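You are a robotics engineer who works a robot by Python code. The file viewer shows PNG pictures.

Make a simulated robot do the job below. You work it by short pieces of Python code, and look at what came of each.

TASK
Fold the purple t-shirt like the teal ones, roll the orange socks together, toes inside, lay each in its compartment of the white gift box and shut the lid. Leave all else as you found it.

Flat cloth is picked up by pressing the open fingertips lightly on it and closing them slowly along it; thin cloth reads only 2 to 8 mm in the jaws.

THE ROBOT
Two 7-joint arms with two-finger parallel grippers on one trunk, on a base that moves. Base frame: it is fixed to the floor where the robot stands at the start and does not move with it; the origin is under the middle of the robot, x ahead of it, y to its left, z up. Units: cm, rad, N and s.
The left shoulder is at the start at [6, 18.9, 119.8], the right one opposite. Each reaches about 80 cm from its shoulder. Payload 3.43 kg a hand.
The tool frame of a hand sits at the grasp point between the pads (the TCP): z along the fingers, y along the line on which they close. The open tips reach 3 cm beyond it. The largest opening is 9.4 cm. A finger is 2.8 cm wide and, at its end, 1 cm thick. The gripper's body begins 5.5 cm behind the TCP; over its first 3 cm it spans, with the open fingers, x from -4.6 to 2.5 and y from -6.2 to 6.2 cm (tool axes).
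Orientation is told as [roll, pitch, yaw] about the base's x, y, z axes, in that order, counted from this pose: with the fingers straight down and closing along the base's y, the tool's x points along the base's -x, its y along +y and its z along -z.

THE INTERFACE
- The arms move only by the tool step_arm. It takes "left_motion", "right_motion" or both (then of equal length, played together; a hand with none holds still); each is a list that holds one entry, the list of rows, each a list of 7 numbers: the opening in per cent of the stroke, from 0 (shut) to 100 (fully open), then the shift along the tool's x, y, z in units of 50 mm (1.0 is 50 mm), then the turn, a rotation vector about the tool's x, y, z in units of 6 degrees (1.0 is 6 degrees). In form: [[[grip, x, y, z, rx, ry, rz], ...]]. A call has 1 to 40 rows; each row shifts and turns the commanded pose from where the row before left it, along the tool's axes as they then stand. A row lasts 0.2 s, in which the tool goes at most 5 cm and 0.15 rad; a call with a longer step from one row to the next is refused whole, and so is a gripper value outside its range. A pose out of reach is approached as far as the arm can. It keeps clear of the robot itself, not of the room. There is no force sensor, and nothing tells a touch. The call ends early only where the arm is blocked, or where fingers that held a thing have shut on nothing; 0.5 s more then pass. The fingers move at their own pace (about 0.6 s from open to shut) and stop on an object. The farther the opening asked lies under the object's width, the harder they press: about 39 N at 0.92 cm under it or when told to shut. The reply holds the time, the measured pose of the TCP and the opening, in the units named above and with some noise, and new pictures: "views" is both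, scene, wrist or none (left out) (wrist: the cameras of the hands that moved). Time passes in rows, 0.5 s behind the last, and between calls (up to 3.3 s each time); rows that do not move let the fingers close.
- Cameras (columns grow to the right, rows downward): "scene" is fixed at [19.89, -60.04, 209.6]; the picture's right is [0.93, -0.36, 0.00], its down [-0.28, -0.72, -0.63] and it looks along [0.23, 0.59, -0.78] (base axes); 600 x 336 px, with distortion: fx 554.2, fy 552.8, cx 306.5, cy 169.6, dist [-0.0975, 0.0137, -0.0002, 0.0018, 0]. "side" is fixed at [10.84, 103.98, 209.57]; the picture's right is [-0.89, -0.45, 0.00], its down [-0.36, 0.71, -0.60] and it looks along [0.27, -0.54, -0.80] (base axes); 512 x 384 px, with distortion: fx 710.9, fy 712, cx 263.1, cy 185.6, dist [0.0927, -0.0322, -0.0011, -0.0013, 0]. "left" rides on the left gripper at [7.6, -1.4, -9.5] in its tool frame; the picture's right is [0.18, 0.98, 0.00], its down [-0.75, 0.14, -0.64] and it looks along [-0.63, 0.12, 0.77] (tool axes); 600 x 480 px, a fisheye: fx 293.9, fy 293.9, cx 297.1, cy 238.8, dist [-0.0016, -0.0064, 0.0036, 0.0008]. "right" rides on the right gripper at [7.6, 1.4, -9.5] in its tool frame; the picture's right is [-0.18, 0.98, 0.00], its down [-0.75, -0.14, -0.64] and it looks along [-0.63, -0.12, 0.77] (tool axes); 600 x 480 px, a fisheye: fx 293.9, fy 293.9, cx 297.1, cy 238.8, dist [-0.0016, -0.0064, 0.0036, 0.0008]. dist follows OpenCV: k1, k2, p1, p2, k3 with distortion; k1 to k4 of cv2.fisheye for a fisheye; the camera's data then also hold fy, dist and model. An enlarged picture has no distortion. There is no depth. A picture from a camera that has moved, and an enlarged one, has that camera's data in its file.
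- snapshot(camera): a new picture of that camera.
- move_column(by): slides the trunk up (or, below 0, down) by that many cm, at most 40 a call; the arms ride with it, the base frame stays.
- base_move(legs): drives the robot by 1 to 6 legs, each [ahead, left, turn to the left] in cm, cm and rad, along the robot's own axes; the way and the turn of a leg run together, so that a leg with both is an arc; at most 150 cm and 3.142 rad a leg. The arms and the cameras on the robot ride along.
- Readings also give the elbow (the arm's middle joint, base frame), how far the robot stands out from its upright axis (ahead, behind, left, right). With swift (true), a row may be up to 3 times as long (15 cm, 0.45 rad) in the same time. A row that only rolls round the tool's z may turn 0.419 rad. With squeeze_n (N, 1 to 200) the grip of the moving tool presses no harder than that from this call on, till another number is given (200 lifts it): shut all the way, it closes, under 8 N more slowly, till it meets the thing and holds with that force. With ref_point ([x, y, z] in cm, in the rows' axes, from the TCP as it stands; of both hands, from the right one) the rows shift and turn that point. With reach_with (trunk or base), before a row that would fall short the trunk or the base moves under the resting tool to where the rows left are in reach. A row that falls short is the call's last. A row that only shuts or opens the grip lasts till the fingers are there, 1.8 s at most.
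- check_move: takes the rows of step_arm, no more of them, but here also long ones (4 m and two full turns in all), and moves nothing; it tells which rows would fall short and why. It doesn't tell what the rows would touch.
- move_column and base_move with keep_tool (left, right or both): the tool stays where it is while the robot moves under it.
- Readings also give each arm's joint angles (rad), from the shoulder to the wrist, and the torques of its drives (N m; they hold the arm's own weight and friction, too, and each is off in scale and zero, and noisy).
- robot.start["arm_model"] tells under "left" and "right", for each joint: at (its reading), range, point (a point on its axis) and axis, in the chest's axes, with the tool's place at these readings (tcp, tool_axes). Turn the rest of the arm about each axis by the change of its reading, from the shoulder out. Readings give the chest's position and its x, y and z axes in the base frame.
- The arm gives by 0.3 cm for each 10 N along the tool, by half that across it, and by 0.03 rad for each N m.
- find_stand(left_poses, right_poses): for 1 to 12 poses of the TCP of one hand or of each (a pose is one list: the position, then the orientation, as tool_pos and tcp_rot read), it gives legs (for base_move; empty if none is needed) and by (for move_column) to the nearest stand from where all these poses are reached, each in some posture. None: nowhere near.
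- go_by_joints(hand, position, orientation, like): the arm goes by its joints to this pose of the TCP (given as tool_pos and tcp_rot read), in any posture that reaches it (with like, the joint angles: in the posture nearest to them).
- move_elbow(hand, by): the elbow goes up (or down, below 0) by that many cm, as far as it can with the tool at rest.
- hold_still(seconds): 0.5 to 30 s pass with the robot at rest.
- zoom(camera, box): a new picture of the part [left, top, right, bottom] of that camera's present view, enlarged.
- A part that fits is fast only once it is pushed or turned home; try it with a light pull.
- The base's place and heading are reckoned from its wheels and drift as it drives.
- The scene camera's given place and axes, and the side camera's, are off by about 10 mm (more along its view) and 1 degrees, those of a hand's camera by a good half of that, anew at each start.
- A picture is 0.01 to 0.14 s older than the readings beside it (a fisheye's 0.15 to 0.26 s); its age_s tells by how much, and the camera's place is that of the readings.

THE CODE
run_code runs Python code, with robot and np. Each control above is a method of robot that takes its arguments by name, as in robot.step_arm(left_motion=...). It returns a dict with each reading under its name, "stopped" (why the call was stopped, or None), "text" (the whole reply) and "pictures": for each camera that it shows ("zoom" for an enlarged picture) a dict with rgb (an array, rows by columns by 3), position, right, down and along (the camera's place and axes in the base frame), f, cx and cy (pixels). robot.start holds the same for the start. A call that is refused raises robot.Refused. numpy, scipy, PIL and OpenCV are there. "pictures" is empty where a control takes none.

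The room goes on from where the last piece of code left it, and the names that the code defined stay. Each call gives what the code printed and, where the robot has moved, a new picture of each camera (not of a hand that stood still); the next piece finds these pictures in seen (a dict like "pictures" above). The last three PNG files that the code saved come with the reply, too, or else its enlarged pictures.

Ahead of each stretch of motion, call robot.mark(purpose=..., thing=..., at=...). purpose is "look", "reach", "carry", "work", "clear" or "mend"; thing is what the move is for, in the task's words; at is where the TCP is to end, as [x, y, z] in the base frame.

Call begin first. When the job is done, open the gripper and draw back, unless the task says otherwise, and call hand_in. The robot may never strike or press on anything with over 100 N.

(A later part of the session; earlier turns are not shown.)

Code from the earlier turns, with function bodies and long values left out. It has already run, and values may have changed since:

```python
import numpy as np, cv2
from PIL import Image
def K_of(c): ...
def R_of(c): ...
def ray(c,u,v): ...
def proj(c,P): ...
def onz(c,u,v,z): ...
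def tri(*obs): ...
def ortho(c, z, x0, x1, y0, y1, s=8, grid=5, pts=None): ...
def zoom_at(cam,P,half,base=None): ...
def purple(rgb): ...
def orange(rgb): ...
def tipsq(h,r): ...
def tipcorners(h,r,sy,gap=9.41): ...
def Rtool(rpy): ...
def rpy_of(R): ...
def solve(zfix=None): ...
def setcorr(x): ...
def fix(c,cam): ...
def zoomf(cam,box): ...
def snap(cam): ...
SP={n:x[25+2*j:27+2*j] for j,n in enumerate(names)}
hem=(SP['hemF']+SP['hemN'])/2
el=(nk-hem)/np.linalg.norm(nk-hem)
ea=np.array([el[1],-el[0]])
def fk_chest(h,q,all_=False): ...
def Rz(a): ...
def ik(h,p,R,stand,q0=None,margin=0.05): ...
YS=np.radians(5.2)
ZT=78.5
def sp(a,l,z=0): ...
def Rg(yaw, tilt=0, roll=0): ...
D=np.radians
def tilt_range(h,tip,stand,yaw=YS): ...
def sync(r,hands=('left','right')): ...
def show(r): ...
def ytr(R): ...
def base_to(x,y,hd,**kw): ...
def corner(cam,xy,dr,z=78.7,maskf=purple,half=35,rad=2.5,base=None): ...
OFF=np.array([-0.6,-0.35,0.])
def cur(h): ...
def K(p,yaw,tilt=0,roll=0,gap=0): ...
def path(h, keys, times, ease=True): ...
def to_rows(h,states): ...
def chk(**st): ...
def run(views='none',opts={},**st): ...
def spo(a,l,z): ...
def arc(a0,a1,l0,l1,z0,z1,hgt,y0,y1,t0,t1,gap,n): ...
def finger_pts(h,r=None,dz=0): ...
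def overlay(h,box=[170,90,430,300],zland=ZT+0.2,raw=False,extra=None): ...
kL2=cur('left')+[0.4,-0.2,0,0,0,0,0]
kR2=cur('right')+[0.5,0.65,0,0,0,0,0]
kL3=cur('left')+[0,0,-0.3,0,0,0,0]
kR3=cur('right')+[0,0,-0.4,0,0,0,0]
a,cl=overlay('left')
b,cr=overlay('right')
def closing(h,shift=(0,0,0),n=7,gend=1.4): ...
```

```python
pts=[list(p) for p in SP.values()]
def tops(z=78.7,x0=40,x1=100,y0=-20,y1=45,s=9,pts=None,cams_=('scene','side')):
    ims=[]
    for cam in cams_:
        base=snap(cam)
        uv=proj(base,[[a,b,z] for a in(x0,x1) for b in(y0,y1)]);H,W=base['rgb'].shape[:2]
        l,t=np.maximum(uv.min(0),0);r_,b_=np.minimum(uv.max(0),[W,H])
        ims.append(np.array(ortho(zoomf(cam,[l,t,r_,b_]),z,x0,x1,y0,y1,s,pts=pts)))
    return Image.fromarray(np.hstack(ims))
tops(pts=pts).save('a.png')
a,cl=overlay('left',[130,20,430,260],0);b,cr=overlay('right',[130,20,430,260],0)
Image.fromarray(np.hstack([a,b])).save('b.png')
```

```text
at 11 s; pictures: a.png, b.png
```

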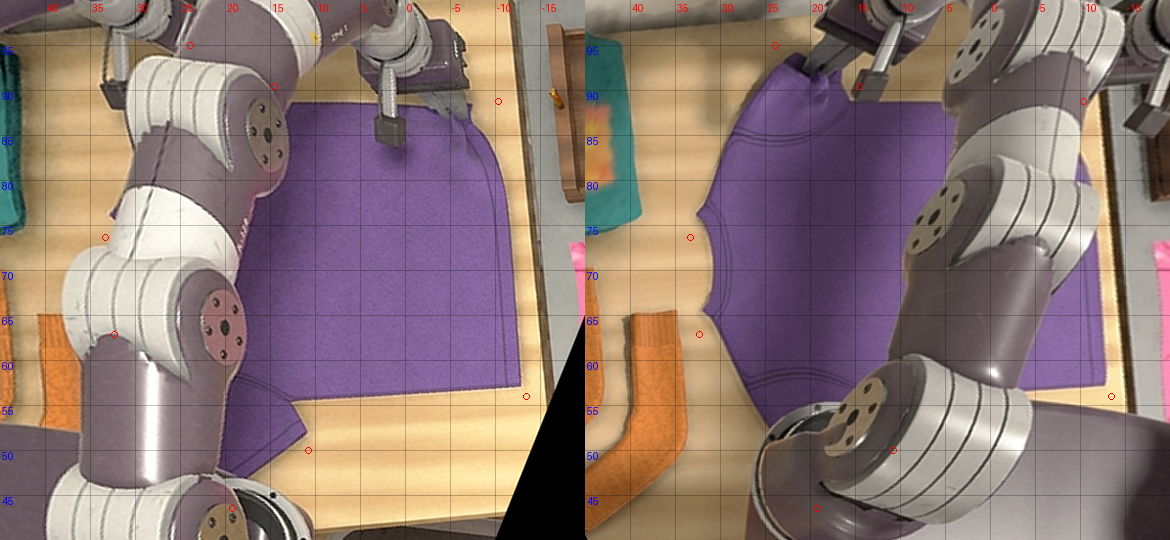

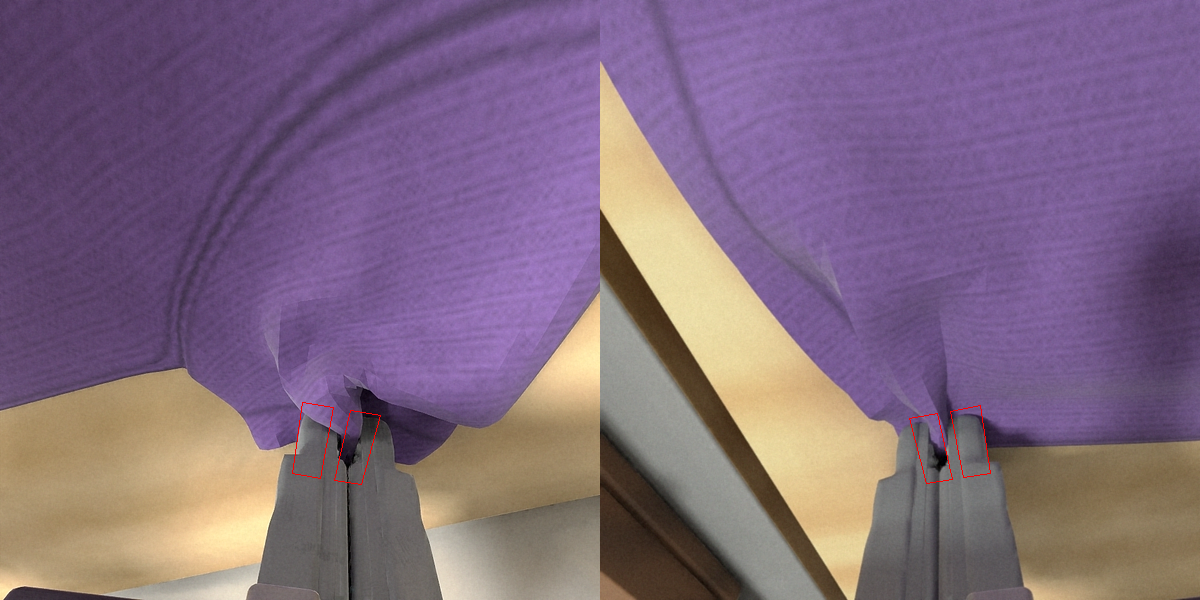

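```python
def setframe(h_,yaw):
    global hem,ea,el,YS
    hem=np.array(h_,float);YS=yaw;ea=np.array([np.cos(yaw),np.sin(yaw)]);el=np.array([-np.sin(yaw),np.cos(yaw)])
setframe((73.55,-11.9),D(3.6))
def al(p,odo=True):
    q=np.array(p[:2])-(OFF[:2] if odo else 0)-hem; return np.array([q@ea,q@el])
cL,cR=cur('left'),cur('right');print(al(cL),al(cR))
aL=arc(al(cL)[0],-2.0,al(cL)[1],29.8,cL[2],ZT+2.2,8.5,cL[3],YS+D(22),cL[4],D(40),0,22)
aR=arc(al(cR)[0],4.0,al(cR)[1],4.5,cR[2],ZT+2.0,4.0,cR[3],YS,cR[4],D(45),0,22)
r=run(left=aL[:14],right=aR[:14])
tops(pts=[sp(9,l) for l in range(0,46,5)]+[sp(-16.5,0),sp(5.36,44.9),sp(-5.36,44.9)]).save('a.png')
```

```text
[21.05 29.73] [15.44  5.89]
t 14.3 stopped None base [29.78, 19.57, -0.101]
  left tip [74.95 17.78 87.29] ytr [ 8.54 29.79  0.23] gap 0.51 err [ 0.16  0.06 -0.05] q [-0.59  0.16  1.53  0.95 -1.25  0.41  2.  ] tq [ -0.83 -10.01  -8.73  -4.97  -0.29   0.29   0.16]
  right tip [79.55 -6.94 83.22] ytr [ 4.18 31.05  0.11] gap 0.43 err [ 0.09  0.04 -0.01] q [ 0.13  0.4   1.44  0.89  2.14  0.19 -2.42] tq [  0.53 -10.01 -11.02  -2.76   0.45   0.71  -0.08]
at 15 s; pictures: scene, right, left, side, a.png
```

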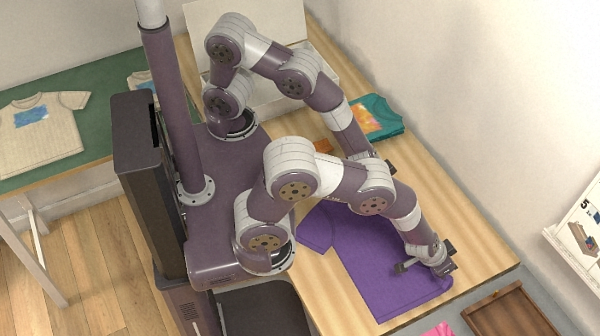

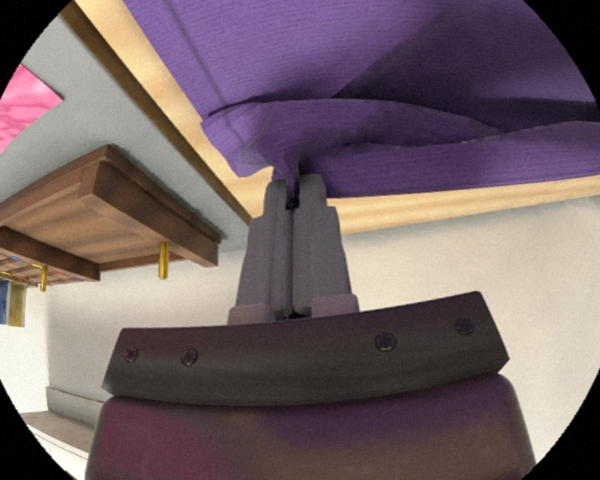

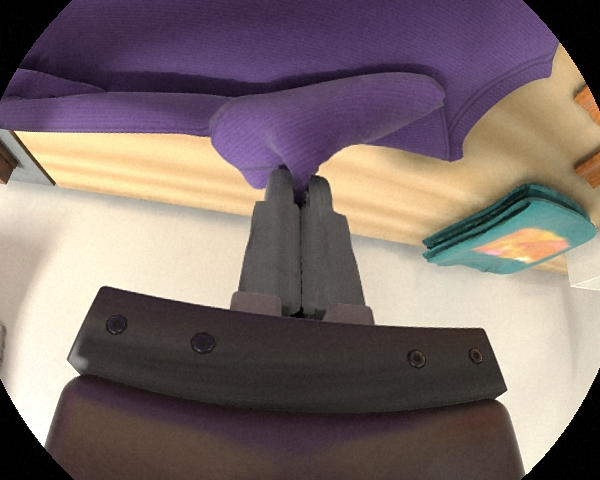

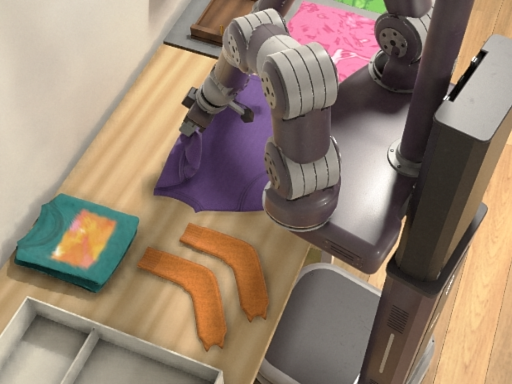

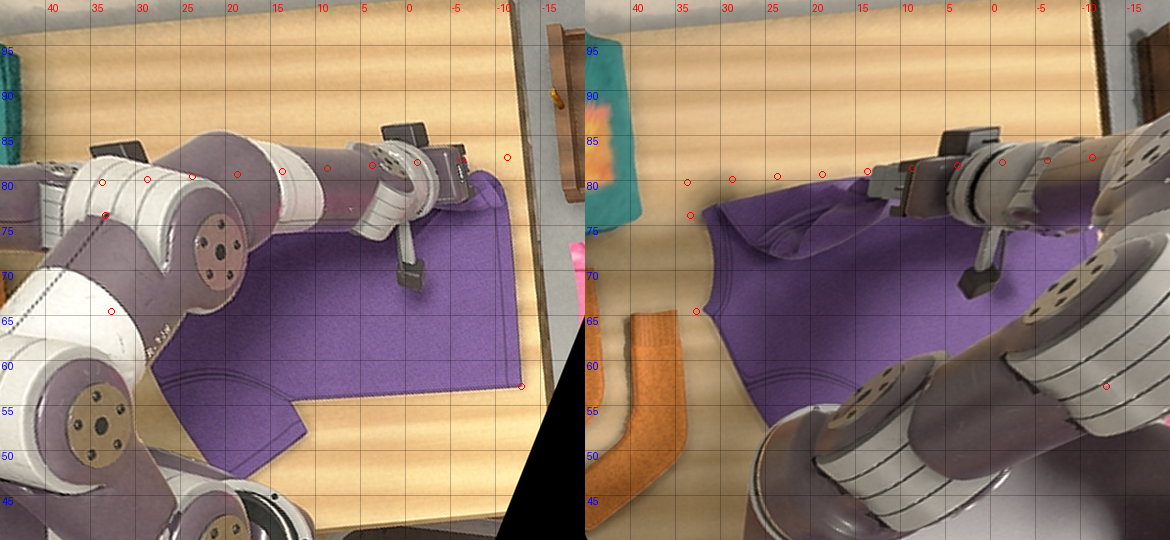

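```python
z=robot.zoom(camera='side', box=[130,100,270,220])
z=robot.zoom(camera='scene', box=[380,220,480,310])
cl=snap('left');cr=snap('right')
a=np.array(ortho(cl,78.8,55,95,-20,40,10,pts=[sp(9,l)+OFF for l in range(0,46,5)]));b=np.array(ortho(cr,78.8,55,95,-20,40,10,pts=[sp(9,l)+OFF for l in range(0,46,5)]))
Image.fromarray(np.hstack([a,b])).save('a.png')
z1=robot.zoom(camera='side', box=[130,100,270,220])['pictures']['zoom']['rgb'];Image.fromarray(z1).save('b.png')
z2=robot.zoom(camera='scene', box=[390,235,470,305])['pictures']['zoom']['rgb'];Image.fromarray(z2).save('c.png')
```

```text
at 15 s; pictures: a.png, b.png, c.png
```

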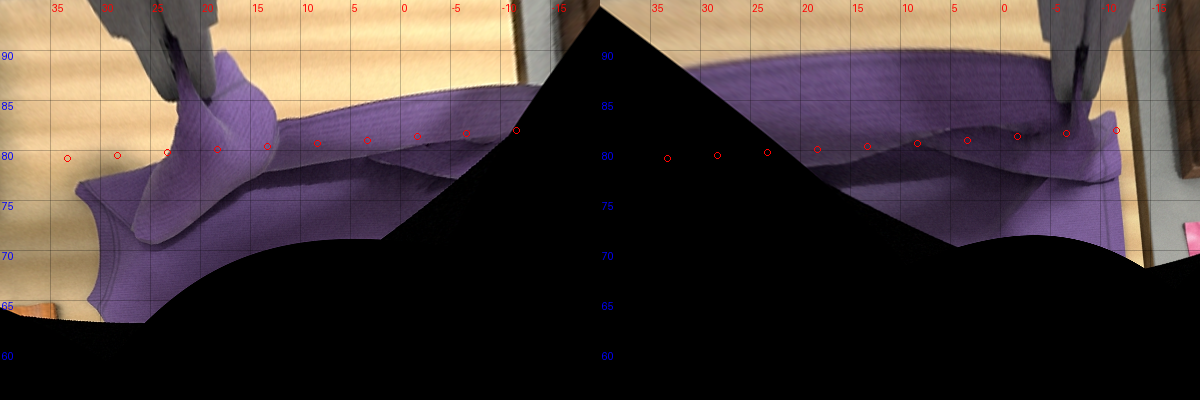

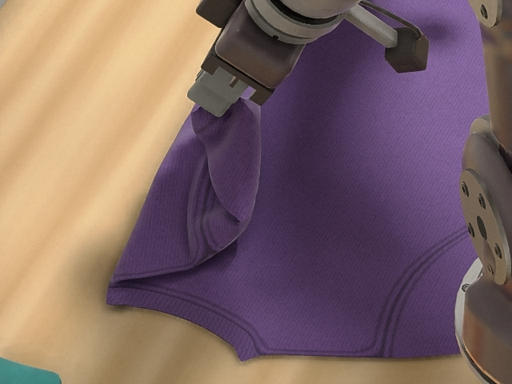

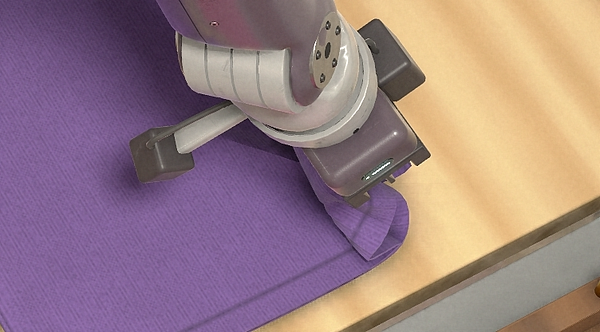

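```python
robot.mark(purpose='mend',thing='purple t-shirt',at=list(spo(11.5,30,ZT+15)))
cL,cR=cur('left'),cur('right')
kL=K(spo(11.5,30.2,ZT+13.0),YS+D(5),D(42),0,0)
kR=K(spo(11.0,5.0,ZT+7.0),YS,D(42),0,0)
pl=path('left',[kL],[9]);pr=path('right',[kR],[9])
chk(left=pl,right=pr)
r=run(left=pl,right=pr)
fl=[sp(9,l) for l in range(0,46,5)]+[sp(-16.5,0),sp(5.36,44.9),sp(-5.36,44.9)]
tops(pts=fl).save('a.png')
Image.fromarray(robot.zoom(camera='side', box=[130,100,270,220])['pictures']['zoom']['rgb']).save('b.png')
Image.fromarray(robot.zoom(camera='scene', box=[400,230,490,305])['pictures']['zoom']['rgb']).save('c.png')
```

```text
left 9 max step cm 1.36 rad 0.036
right 9 max step cm 0.69 rad 0.031
every row is in reach
t 16.9 stopped None base [29.78, 19.57, -0.101]
  left tip [82.64 18.7  91.52] ytr [ 8.31 42.17  0.23] gap 0.51 err [0.1  0.09 0.01] q [-0.52  0.21  1.49  0.86 -1.56  0.49  2.18] tq [ -0.33 -10.89  -9.61  -5.63  -0.43   0.6    0.15]
  right tip [83.67 -6.54 85.5 ] ytr [ 4.01 41.65 -0.23] gap 0.43 err [0.07 0.03 0.01] q [ 0.11  0.39  1.56  0.71  2.42  0.28 -2.66] tq [  0.94 -10.04 -11.12  -3.24   0.5    1.1   -0.05]
at 17 s; pictures: scene, right, left, side, a.png, b.png, c.png
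```

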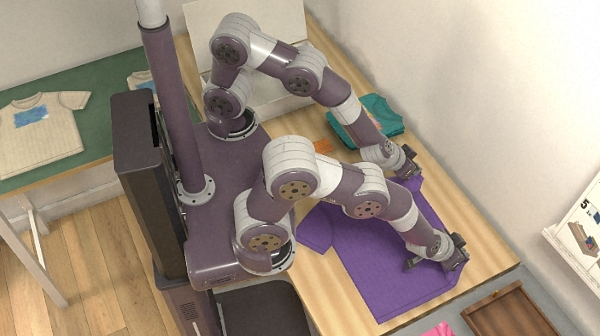

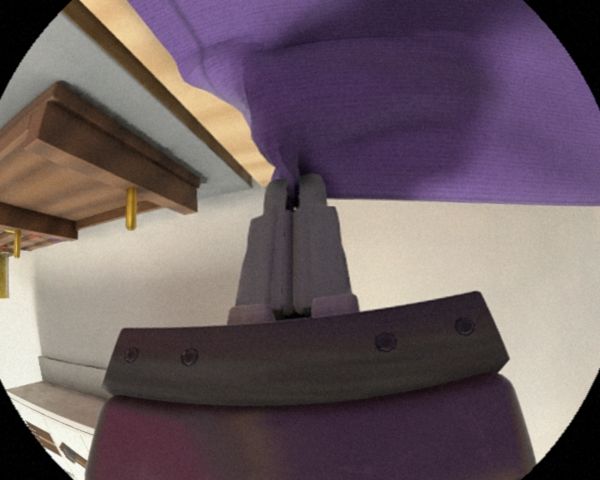

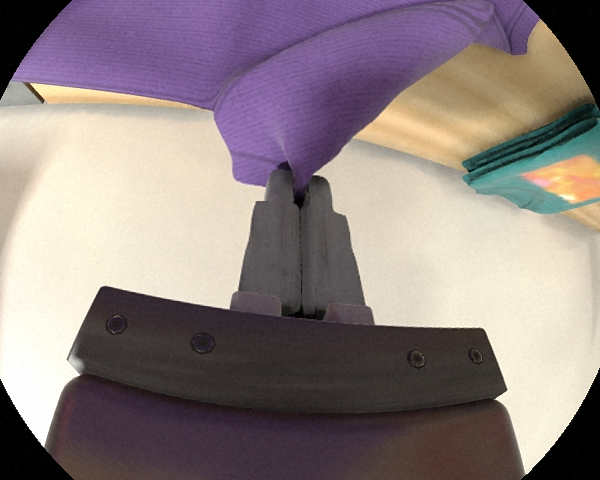

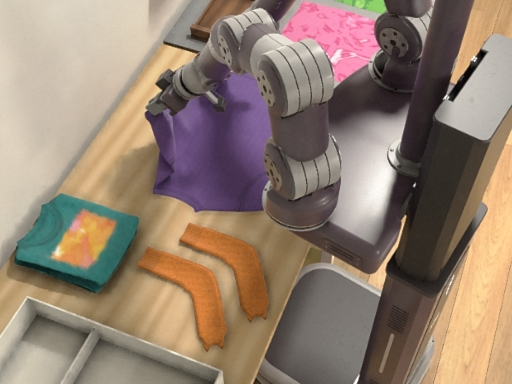

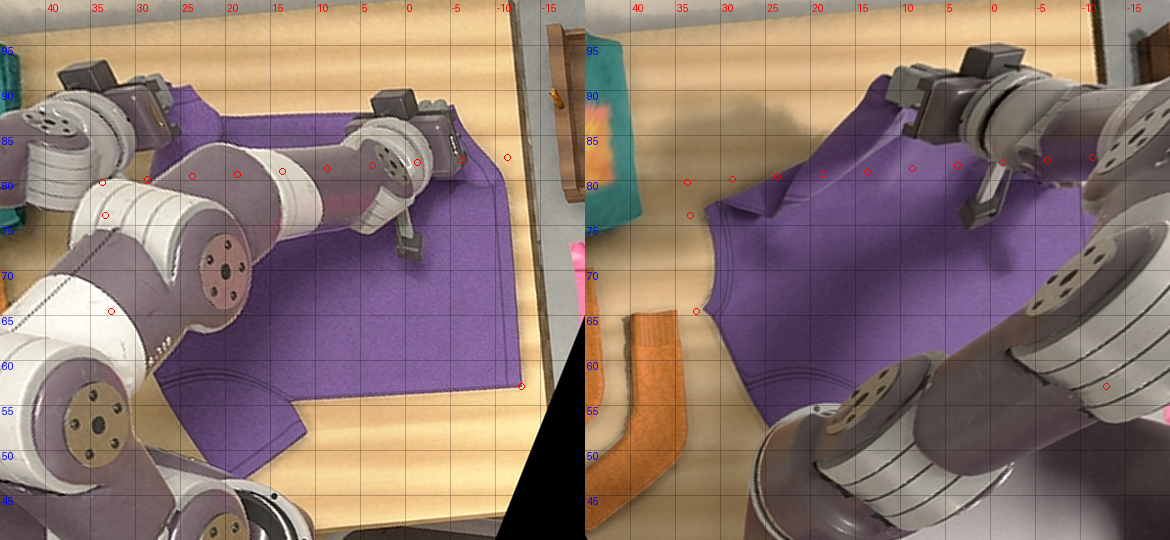

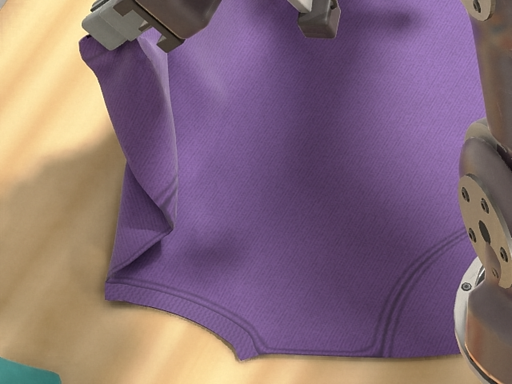

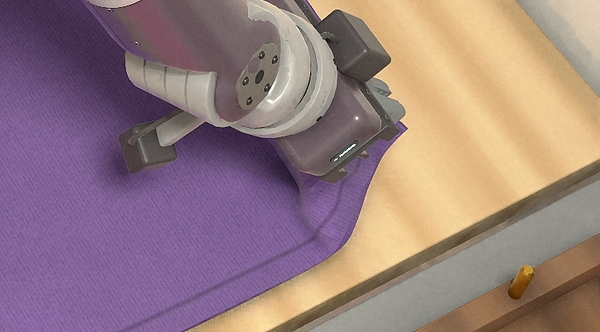

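```python
def polar(rad,ang,l,a0=9,sg=1): # ang from the outside horizontal
    return spo(a0+sg*rad*np.cos(D(ang)),l,ZT+rad*np.sin(D(ang)))
kLs=[K(polar(14.8,72,29.0),YS+D(10),D(55)),K(polar(14.6,100,28.6),YS+D(18),D(66)),K(polar(14.0,130,28.6),YS+D(22),D(68)),K(polar(13.2,155,29),YS+D(24),D(60))]
kRs=[K(polar(7.3,76,4.6),YS+D(2),D(52)),K(polar(7.2,98,4.4),YS+D(5),D(60)),K(polar(6.8,122,4.2),YS+D(8),D(60)),K(polar(6.4,143,4.2),YS+D(8),D(54))]
pl=path('left',kLs,[5,11,17,23]);pr=path('right',kRs,[5,11,17,23])
chk(left=pl,right=pr)
def lowest(s):
    R=Rg(*s[3:6]);p=s[:3]-3*R[:,2]
    cam=[p+R@np.array([7.6+a,b,-9.5+c]) for a in(-2.2,2.2) for b in(-3.5,3.5) for c in(-2.2,2.2)]
    body=[p+R@np.array([a,b,c]) for a in(-4.6,2.5) for b in(-6.2,6.2) for c in(-5.5,-8.5)]
    return min(q[2] for q in cam)-ZT,min(q[2] for q in body)-ZT
print([np.round(lowest(s),1) for s in kLs],[np.round(lowest(s),1) for s in kRs])
```

```text
left 23 max step cm 1.58 rad 0.064
right 23 max step cm 0.62 rad 0.046
left hand would fall short: row 9, 10, 11, 12, 13, 14, 15, 16, 17 (row 9: joint 6 at its end (1 is at the shoulder); short by 0.8 cm and 0.017 rad; another posture of the arm reaches the last pose; with reach_with the robot looks for a place from which the rows are in reach)
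[array([12. , 16.9]), array([ 9.6, 15.6]), array([ 5.5, 11.6]), array([2.2, 7.7])] [array([ 5.7, 10.3]), array([3.8, 9.2]), array([2.4, 7.9]), array([2. , 6.8])]
at 17 s; pictures: scene, side
```

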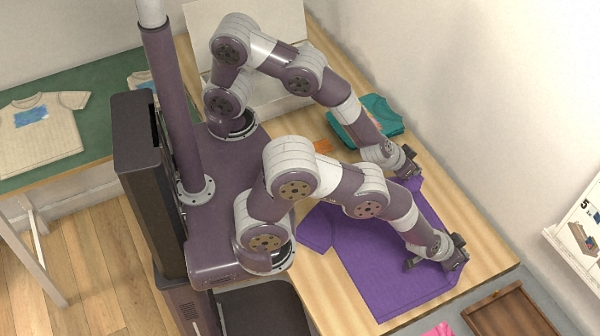

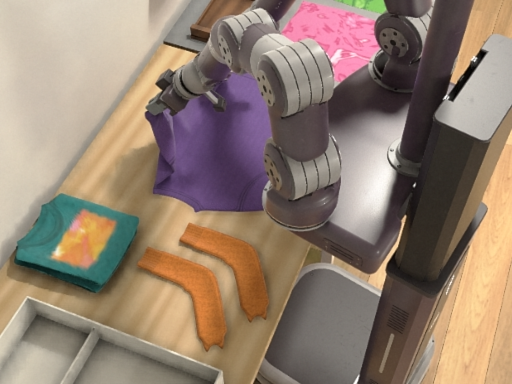

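```python
kLs=[K(polar(14.8,72,29.0),YS+D(5),D(52)),K(polar(14.6,100,28.6),YS+D(6),D(61)),K(polar(14.0,130,28.6),YS+D(8),D(62)),K(polar(13.2,155,29),YS+D(10),D(56))]
pl=path('left',kLs,[5,11,17,23]);pr=path('right',kRs,[5,11,17,23])
kw={h+'_motion':[to_rows(h,s)[0]] for h,s in (('left',pl),('right',pr))}
t=robot.check_move(**kw)['text'];print(t)
def views3(bs=[130,100,270,220],bc=[400,230,490,305],pts=None):
    tops(pts=pts).save('a.png')
    Image.fromarray(robot.zoom(camera='side', box=bs)['pictures']['zoom']['rgb']).save('b.png')
    Image.fromarray(robot.zoom(camera='scene', box=bc)['pictures']['zoom']['rgb']).save('c.png')
if 'every row' in t:
    robot.mark(purpose='work',thing='purple t-shirt',at=list(kLs[-1][:3]+[-2.5,0,1.7]))
    r=run(left=pl[:15],right=pr[:15]); views3(pts=fl)
```

```text
left hand would fall short: row 15, 18 (row 15: joint 3, 6 at its end (1 is at the shoulder); short by 0.9 cm and 0.017 rad; another posture of the arm reaches the last pose; with reach_with the robot looks for a place from which the rows are in reach)
at 17 s; pictures: scene, side
```

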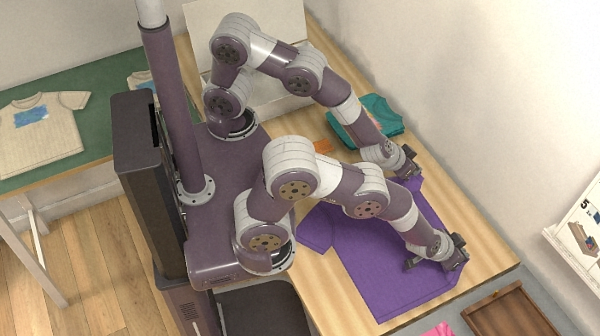

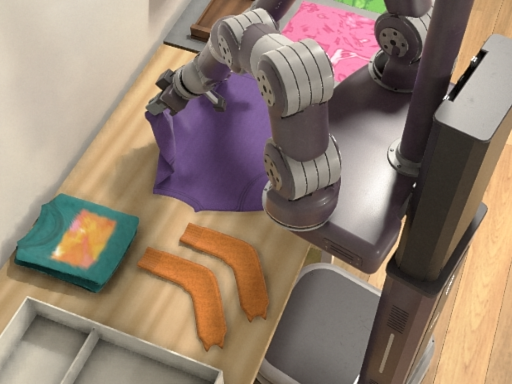

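```python
def ok(**st):
    t=robot.check_move(**{h+'_motion':[to_rows(h,s)[0]] for h,s in st.items()})['text'];print(t);return 'every row' in t
kLs=[K(polar(14.8,72,29.0),YS+D(5),D(52)),K(polar(14.6,100,28.6),YS+D(5),D(59)),K(polar(14.0,130,28.6),YS+D(4),D(55)),K(polar(13.2,155,29),YS+D(4),D(50))]
pl=path('left',kLs,[5,11,17,23]);pr=path('right',kRs,[5,11,17,23])
if ok(left=pl,right=pr):
    robot.mark(purpose='work',thing='purple t-shirt',at=list(kLs[-1][:3]+[-2.5,0,1.7]))
    r=run(left=pl[:15],right=pr[:15]); views3(pts=fl)
```

```text
every row is in reach
t 20.6 stopped None base [29.78, 19.57, -0.101]
  left tip [73.01 16.45 90.79] ytr [ 7.79 56.49  0.4 ] gap 0.5 err [ 0.08  0.07 -0.  ] q [-0.87  0.24  1.51  1.14 -1.84  0.9   2.84] tq [-0.3  -9.21 -8.15 -4.15 -0.26  0.9   0.07]
  right tip [78.81 -7.56 84.86] ytr [10.89 59.82  0.11] gap 0.43 err [-0.02  0.07  0.01] q [ 0.32  0.48  1.68  0.77  2.42  0.87 -2.97] tq [ 0.33 -8.58 -8.94 -2.47  0.55  1.52  0.  ]
at 21 s; pictures: scene, right, left, side, a.png, b.png, c.png
```

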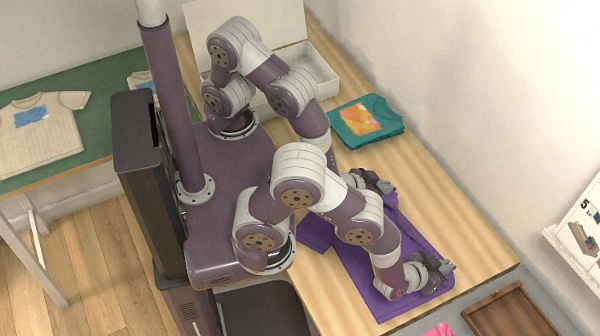

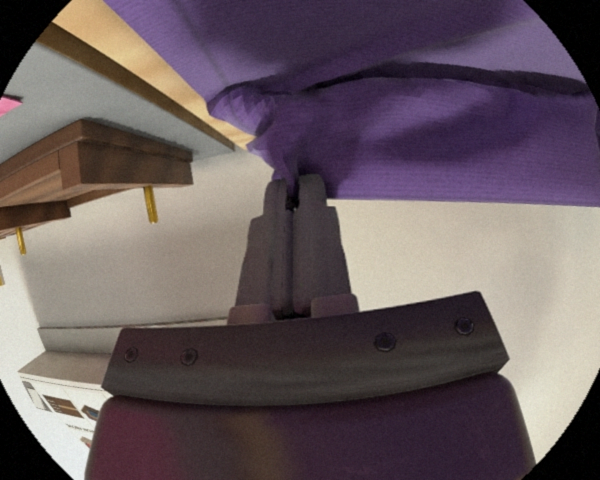

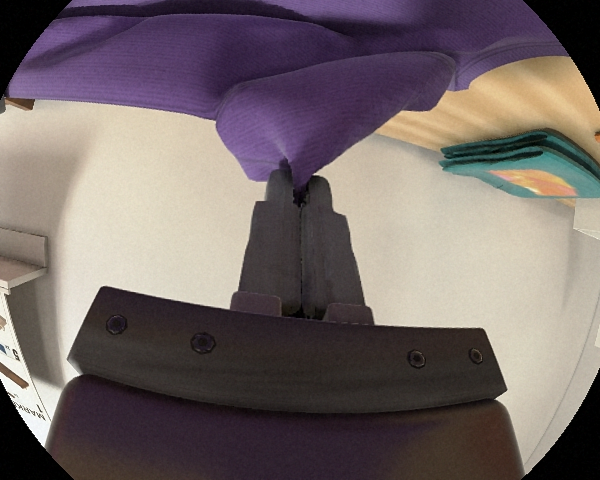

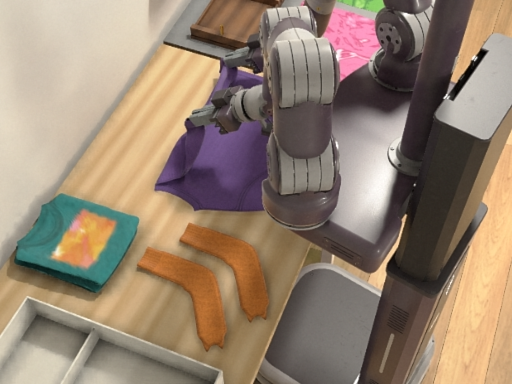

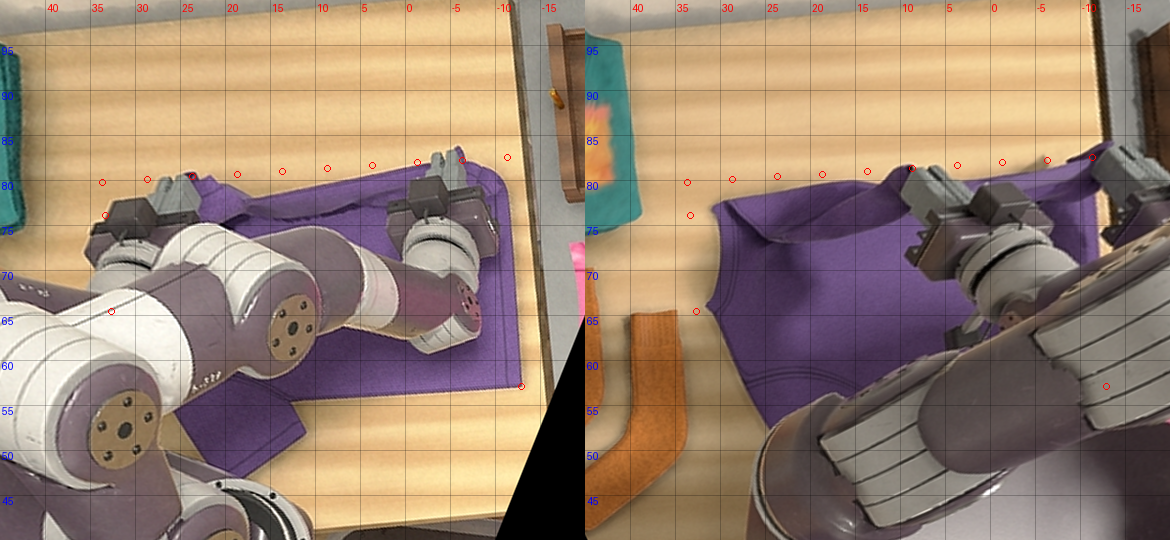

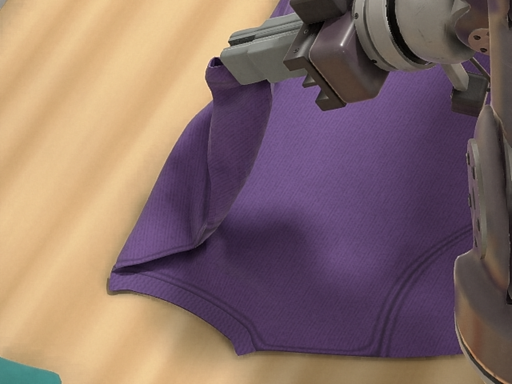

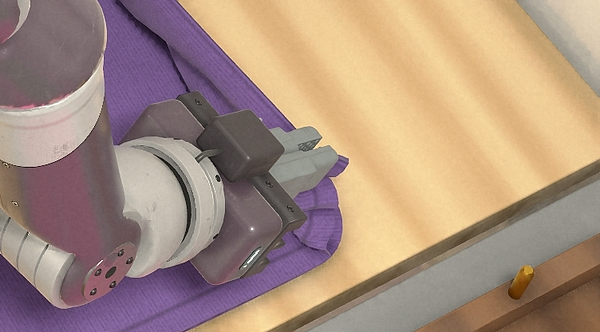

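```python
kL=K(spo(0.0,28.8,ZT+8.5),YS+D(4),D(52))
kR=K(spo(5.4,4.0,ZT+5.6),YS+D(8),D(56))
pl=path('left',[kL,kL],[6,14])
kR1=kR.copy();kR1[6]=4.0
kR2=kR1+[-4.0,-0.8,4.0,D(-3),D(-10),0,0.5]
pr=path('right',[kR,kR1,kR2],[5,9,14])
pr[:5,6]=0;pr[5:9,6]=[1.5,2.4,3.3,4.0]
if ok(left=pl,right=pr):
    r=run(left=pl,right=pr); views3(pts=fl)
```

```text
every row is in reach
t 24.1 stopped None base [29.78, 19.57, -0.101]
  left tip [71.19 16.56 87.01] ytr [ 7.39 51.91  0.29] gap 0.5 err [0.05 0.06 0.01] q [-0.89  0.31  1.53  1.09 -1.85  0.83  2.88] tq [-0.65 -9.31 -7.41 -3.85 -0.24  0.92  0.11]
  right tip [74.11 -8.74 88.08] ytr [ 8.88 45.89 -0.11] gap 4.58 err [ 0.03 -0.03 -0.01] q [ 0.34  0.07  1.66  1.15  2.35  0.6  -2.89] tq [ -0.15  -7.57 -10.35  -2.25   0.54   1.33  -0.07]
at 24 s; pictures: scene, right, left, side, a.png, b.png, c.png
```

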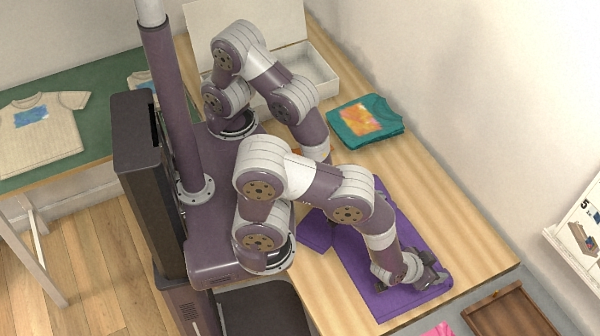

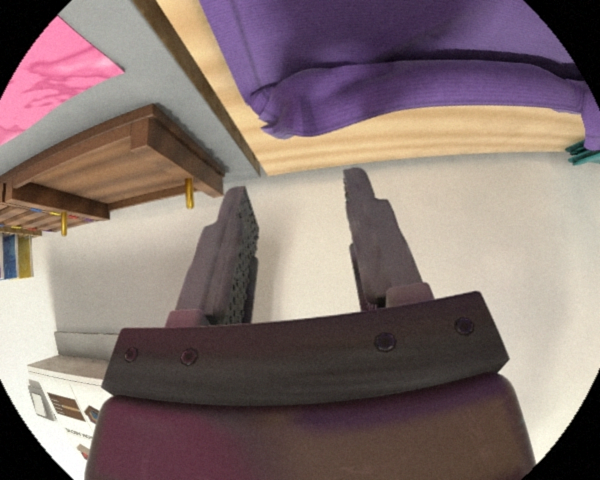

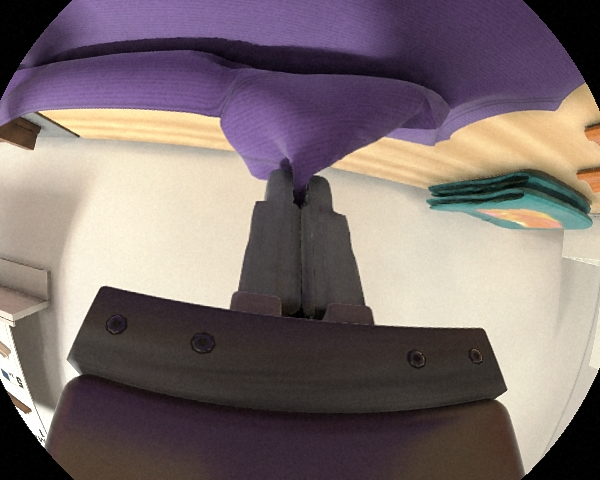

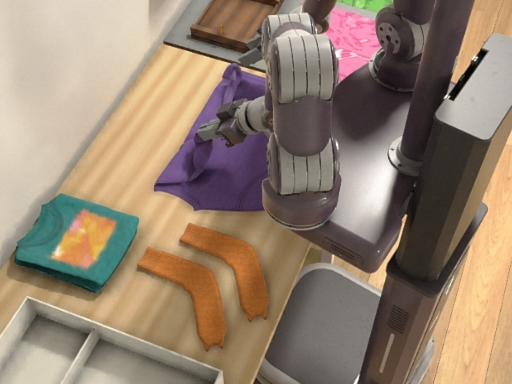

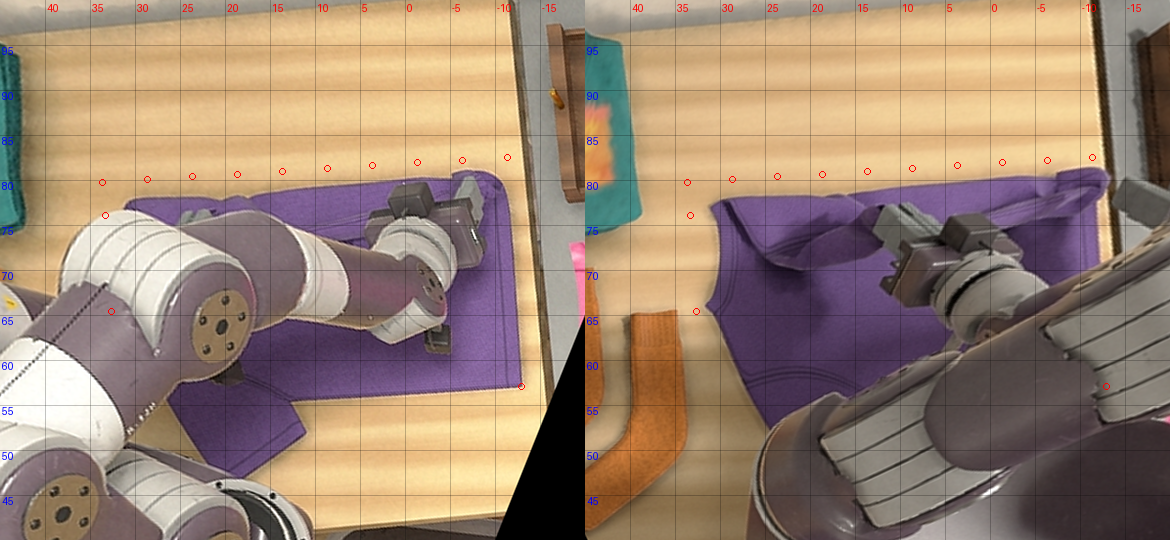

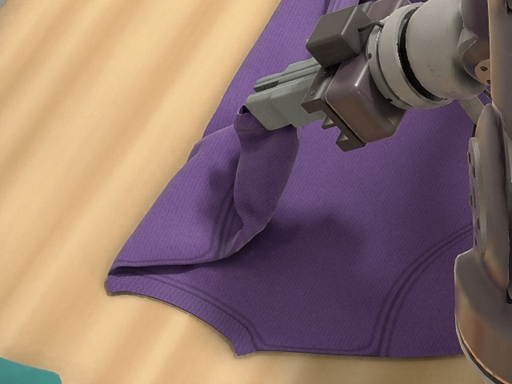

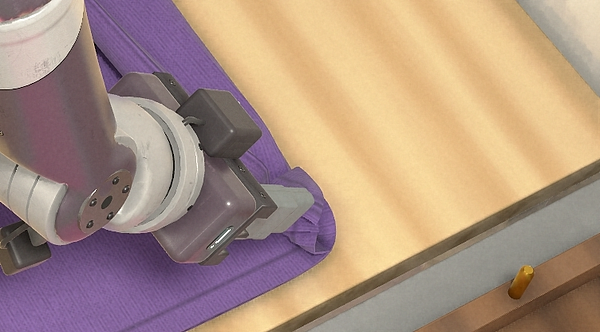

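```python
Image.fromarray(robot.zoom(camera='right', box=[200,20,400,180])['pictures']['zoom']['rgb']).save('a.png')
Image.fromarray(robot.zoom(camera='side', box=[195,50,275,120])['pictures']['zoom']['rgb']).save('b.png')
Image.fromarray(robot.zoom(camera='left', box=[0,0,480,200])['pictures']['zoom']['rgb']).save('c.png')
```

```text
at 24 s; pictures: a.png, b.png, c.png
```

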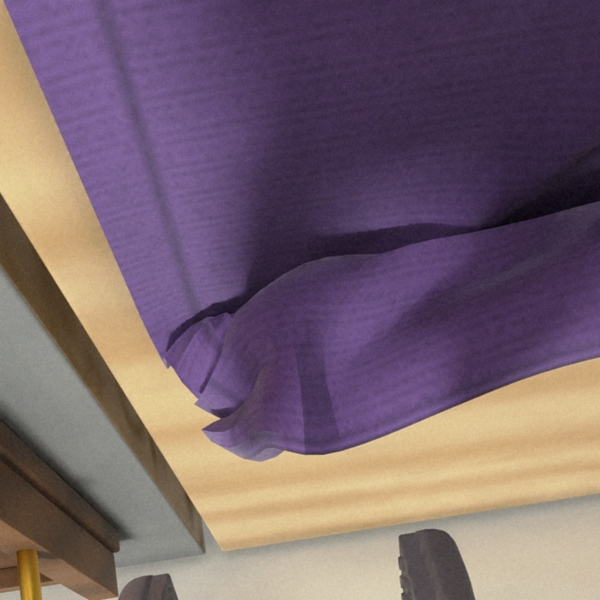

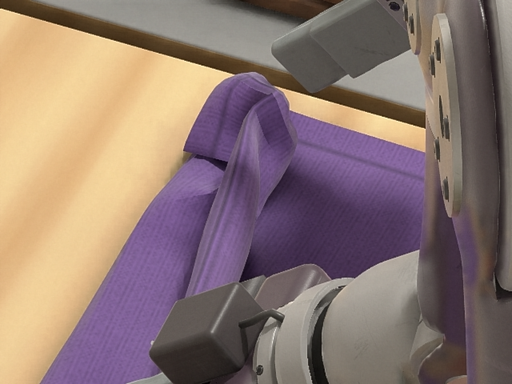

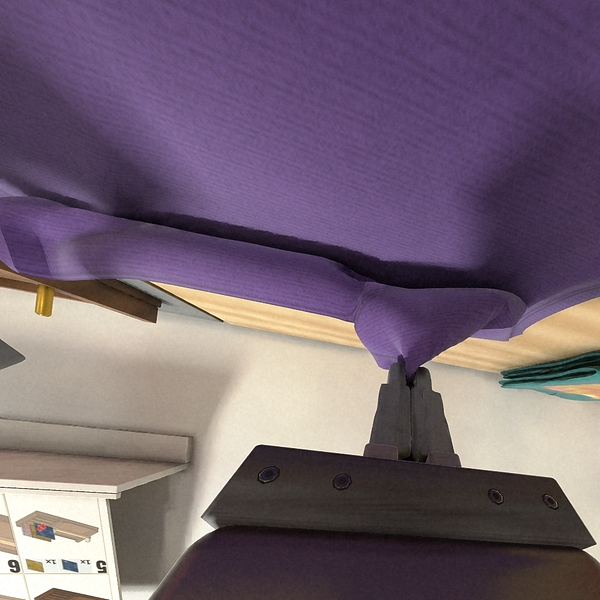

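```python
kR=K(spo(5.5,1.0,ZT+9.0),YS+D(90),D(0),0,4.5)
pr=path('right',[K(spo(3,2,ZT+10.5),YS+D(35),D(15),0,4.5),kR],[7,17])
robot.mark(purpose='mend',thing='purple t-shirt',at=list(kR[:3]+[0,0,3]))
if ok(right=pr):
    r=run(right=pr)
    Image.fromarray(robot.zoom(camera='right', box=[180,20,440,240])['pictures']['zoom']['rgb']).save('a.png')
    Image.fromarray(robot.zoom(camera='side', box=[195,50,275,120])['pictures']['zoom']['rgb']).save('b.png')
    Image.fromarray(robot.zoom(camera='scene', box=[405,250,475,305])['pictures']['zoom']['rgb']).save('c.png')
```

```text
every row is in reach
t 28.1 stopped None base [29.78, 19.57, -0.101]
  left tip [71.19 16.55 87.01] ytr [ 7.39 51.91  0.29] gap 0.5 err [0.05 0.05 0.01] q [-0.89  0.32  1.55  1.06 -1.85  0.83  2.88] tq [-0.73 -9.19 -7.27 -3.97 -0.23  0.91  0.14]
  right tip [ 78.43 -10.91  87.48] ytr [93.79 -0.11  0.4 ] gap 4.58 err [ 0.07  0.01 -0.02] q [ 0.13  0.99  0.16  1.44 -0.01  0.56 -1.87] tq [ -0.16 -12.89 -11.93  -3.16   0.27   0.06   0.01]
at 28 s; pictures: scene, right, side, a.png, b.png, c.png
```

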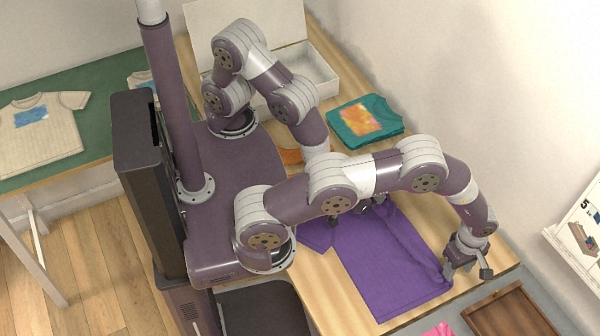

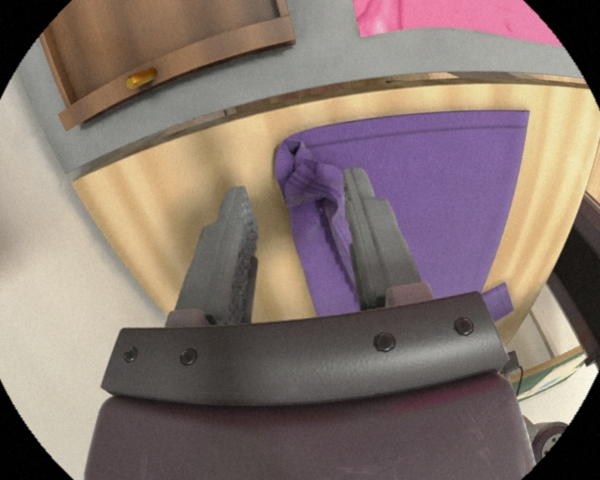

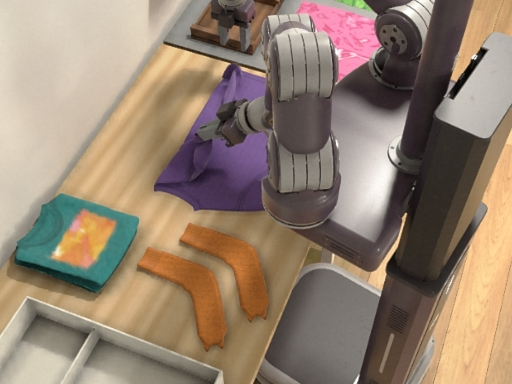

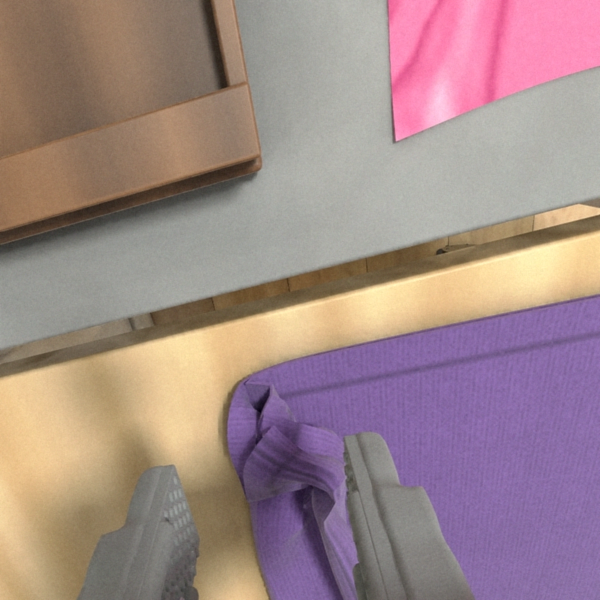

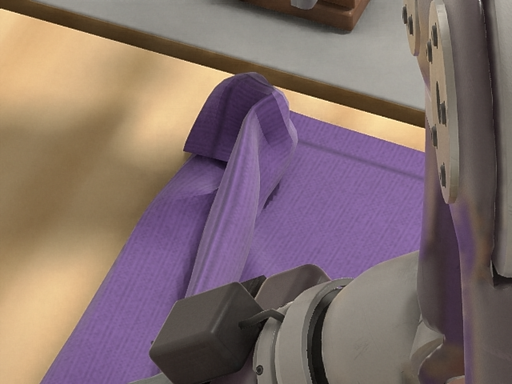

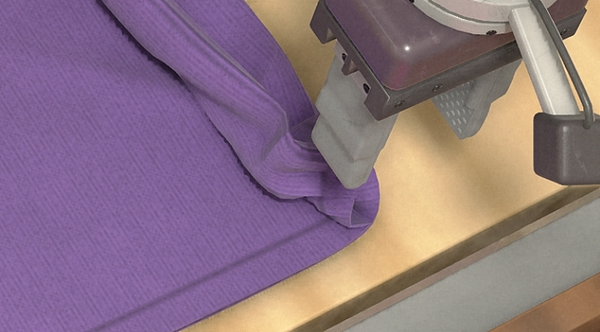

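```python
cA=zoomf('right',[255,115,365,225]);cB=zoomf('side',[205,55,260,105]);cC=zoomf('scene',[418,258,462,298])
Image.fromarray(cA['rgb']).save('a.png');Image.fromarray(cB['rgb']).save('b.png');Image.fromarray(cC['rgb']).save('c.png')
def W(c):  # hand camera into the world frame
    c=dict(c);c['position']=c['position']-OFF;return c
print(cA['rgb'].shape,cB['rgb'].shape,cC['rgb'].shape)
```

```text
(600, 600, 3) (384, 512, 3) (332, 600, 3)
at 28 s; pictures: a.png, b.png, c.png
```

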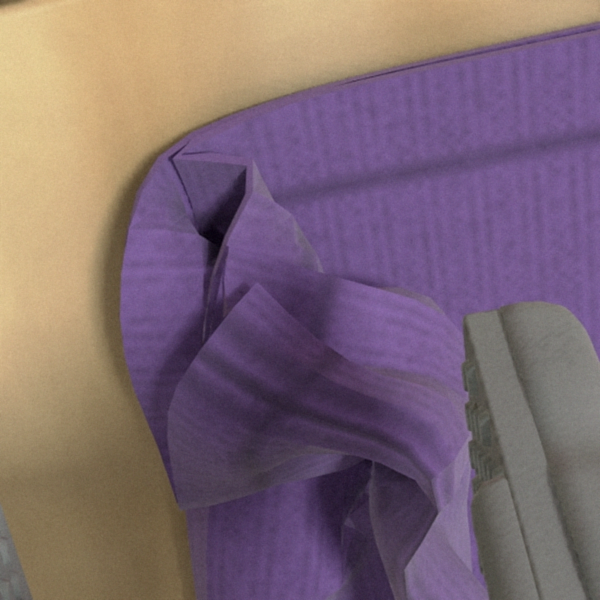

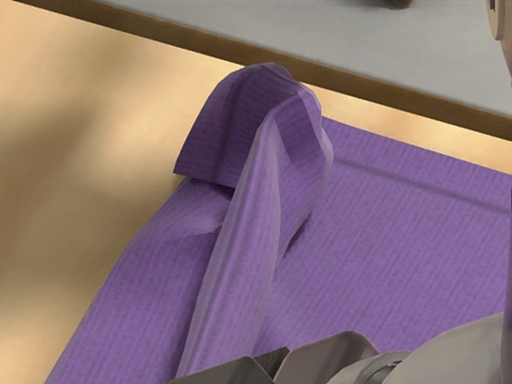

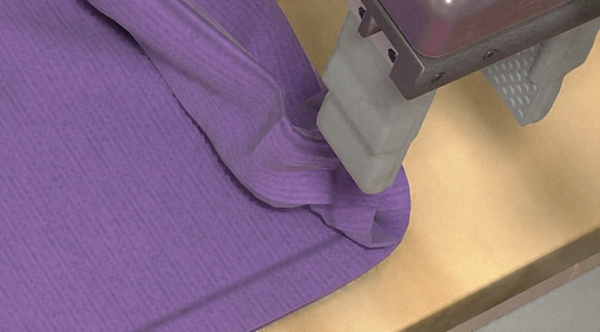

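```python
P,e=tri((W(cA),178,507),(cB,174,172));print('tip',P,e,al(P,False))
P,e=tri((W(cA),258,283),(cB,252,66));print('top',P,e,al(P,False))
P,e=tri((W(cA),435,510),(cB,272,112),(cC,282,118));print('hairpin',P,e,al(P,False))
P,e=tri((W(cA),247,163),(cC,372,247));print('hem kink',P,e,al(P,False))
P,e=tri((W(cA),175,157),(cC,397,245));print('hem kink2',P,e,al(P,False))
for uv in ((120,310),(190,590),(300,90),(590,27)):
    print(uv,[al(onz(cA,*uv,z_)) for z_ in (78.7,79.7,80.7)])
c=snap('right')
print('hemN',al(onz(c,529,112,78.7)),'fold',[al(onz(c,314,312,z_)) for z_ in (78.7,80)], 'armpitN',al(onz(c,483,291,78.7)))
ortho(c,78.9,52,90,-18,20,20,pts=[sp(a,l)+OFF for a in (-16.5,0,5.5,7,9) for l in (0,5,10,15,20)]).save('a.png')
```

```text
tip [80.16 -5.62 80.63] [0.5378588522889346, 0.5378588522889219] [6.99 5.85]
top [78.9  -9.76 82.14] [0.04084901112245217, 0.040849011122435434] [5.48 1.8 ]
hairpin [76.62 -7.12 83.28] [0.4812398933834815, 0.05349570188878673, 0.49758847284543867] [3.36 4.58]
hem kink [ 79.   -10.1   77.88] [0.34607096903981494, 0.346070969039813] [5.56 1.45]
hem kink2 [ 80.16 -10.03  77.04] [0.3487507785577899, 0.3487507785577846] [6.71 1.45]
(120, 310) [array([7.95, 3.46]), array([7.79, 2.99]), array([7.63, 2.53])]
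(190, 590) [array([7.98, 9.12]), array([7.81, 8.39]), array([7.65, 7.66])]
(300, 90) [array([4.61, 0.6 ]), array([4.6 , 0.27]), array([ 4.59, -0.07])]
(590, 27) [array([0.46, 0.51]), array([0.65, 0.18]), array([ 0.83, -0.15])]
hemN [-15.58   0.48] fold [array([ 7.74, 23.14]), array([ 7.55, 21.35])] armpitN [-15.73  25.16]
at 28 s; pictures: a.png
```

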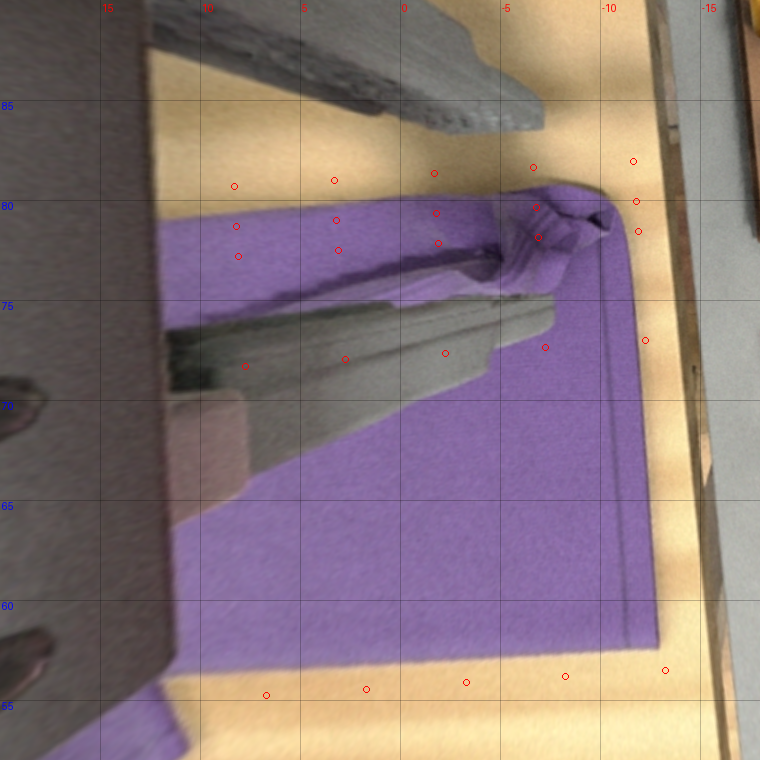

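```python
def W2(c,off):
    c=dict(c);c['position']=c['position']-np.array(off);return c
cAw=W2(cA,[0.25,-0.1,0])
for n,obs in (('corner',((cAw,258,283),(cB,174,172))),('corner alt',((cAw,178,507),(cB,174,172))),('top',((cAw,258,283),(cB,252,66))),('hairpin',((cAw,435,510),(cB,272,112),(cC,282,118))),('hairpin2',((cAw,435,510),(cC,282,118))),('hem kink',((cAw,247,163),(cC,372,247))),('kink2',((cAw,175,157),(cC,397,245))),('bulge',((cAw,440,305),(cC,262,200))),('inner',((cAw,372,462),(cB,268,120)))):
    P,e=tri(*obs);print(n,al(P,False),round(P[2]-ZT,2),np.array(e))
# epipolar lines of points of the hand picture in the side and scene pictures
b=cB['rgb'].copy();c_=cC['rgb'].copy()
for uv,col in (((258,283),(255,0,0)),((178,507),(0,255,0)),((435,510),(0,0,255)),((247,163),(255,255,0)),((372,462),(0,255,255))):
    Ps=np.array([onz(cAw,*uv,ZT+z_) for z_ in range(0,7)])
    for im,cc in ((b,cB),(c_,cC)):
        for i,(u,v) in enumerate(proj(cc,Ps)): cv2.circle(im,(int(u),int(v)),4 if i==0 else 2,col,-1)
Image.fromarray(b).save('b.png');Image.fromarray(c_).save('c.png')
```

```text
corner [6.1  3.82] -0.01 [1.3 1.3]
corner alt [6.55 5.84] 2.09 [0.11 0.11]
top [5.02 1.76] 3.65 [0.39 0.39]
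hairpin [3.02 4.5 ] 4.91 [0.34 0.35 0.37]
hairpin2 [2.7  4.05] 5.62 [0.22 0.22]
hem kink [4.6  0.65] 1.34 [0.22 0.22]
kink2 [5.64 0.58] 0.74 [0.23 0.23]
bulge [2.16 3.22] 1.8 [0.09 0.09]
inner [3.58 4.34] 4.18 [0.07 0.07]
at 28 s; pictures: b.png, c.png
```

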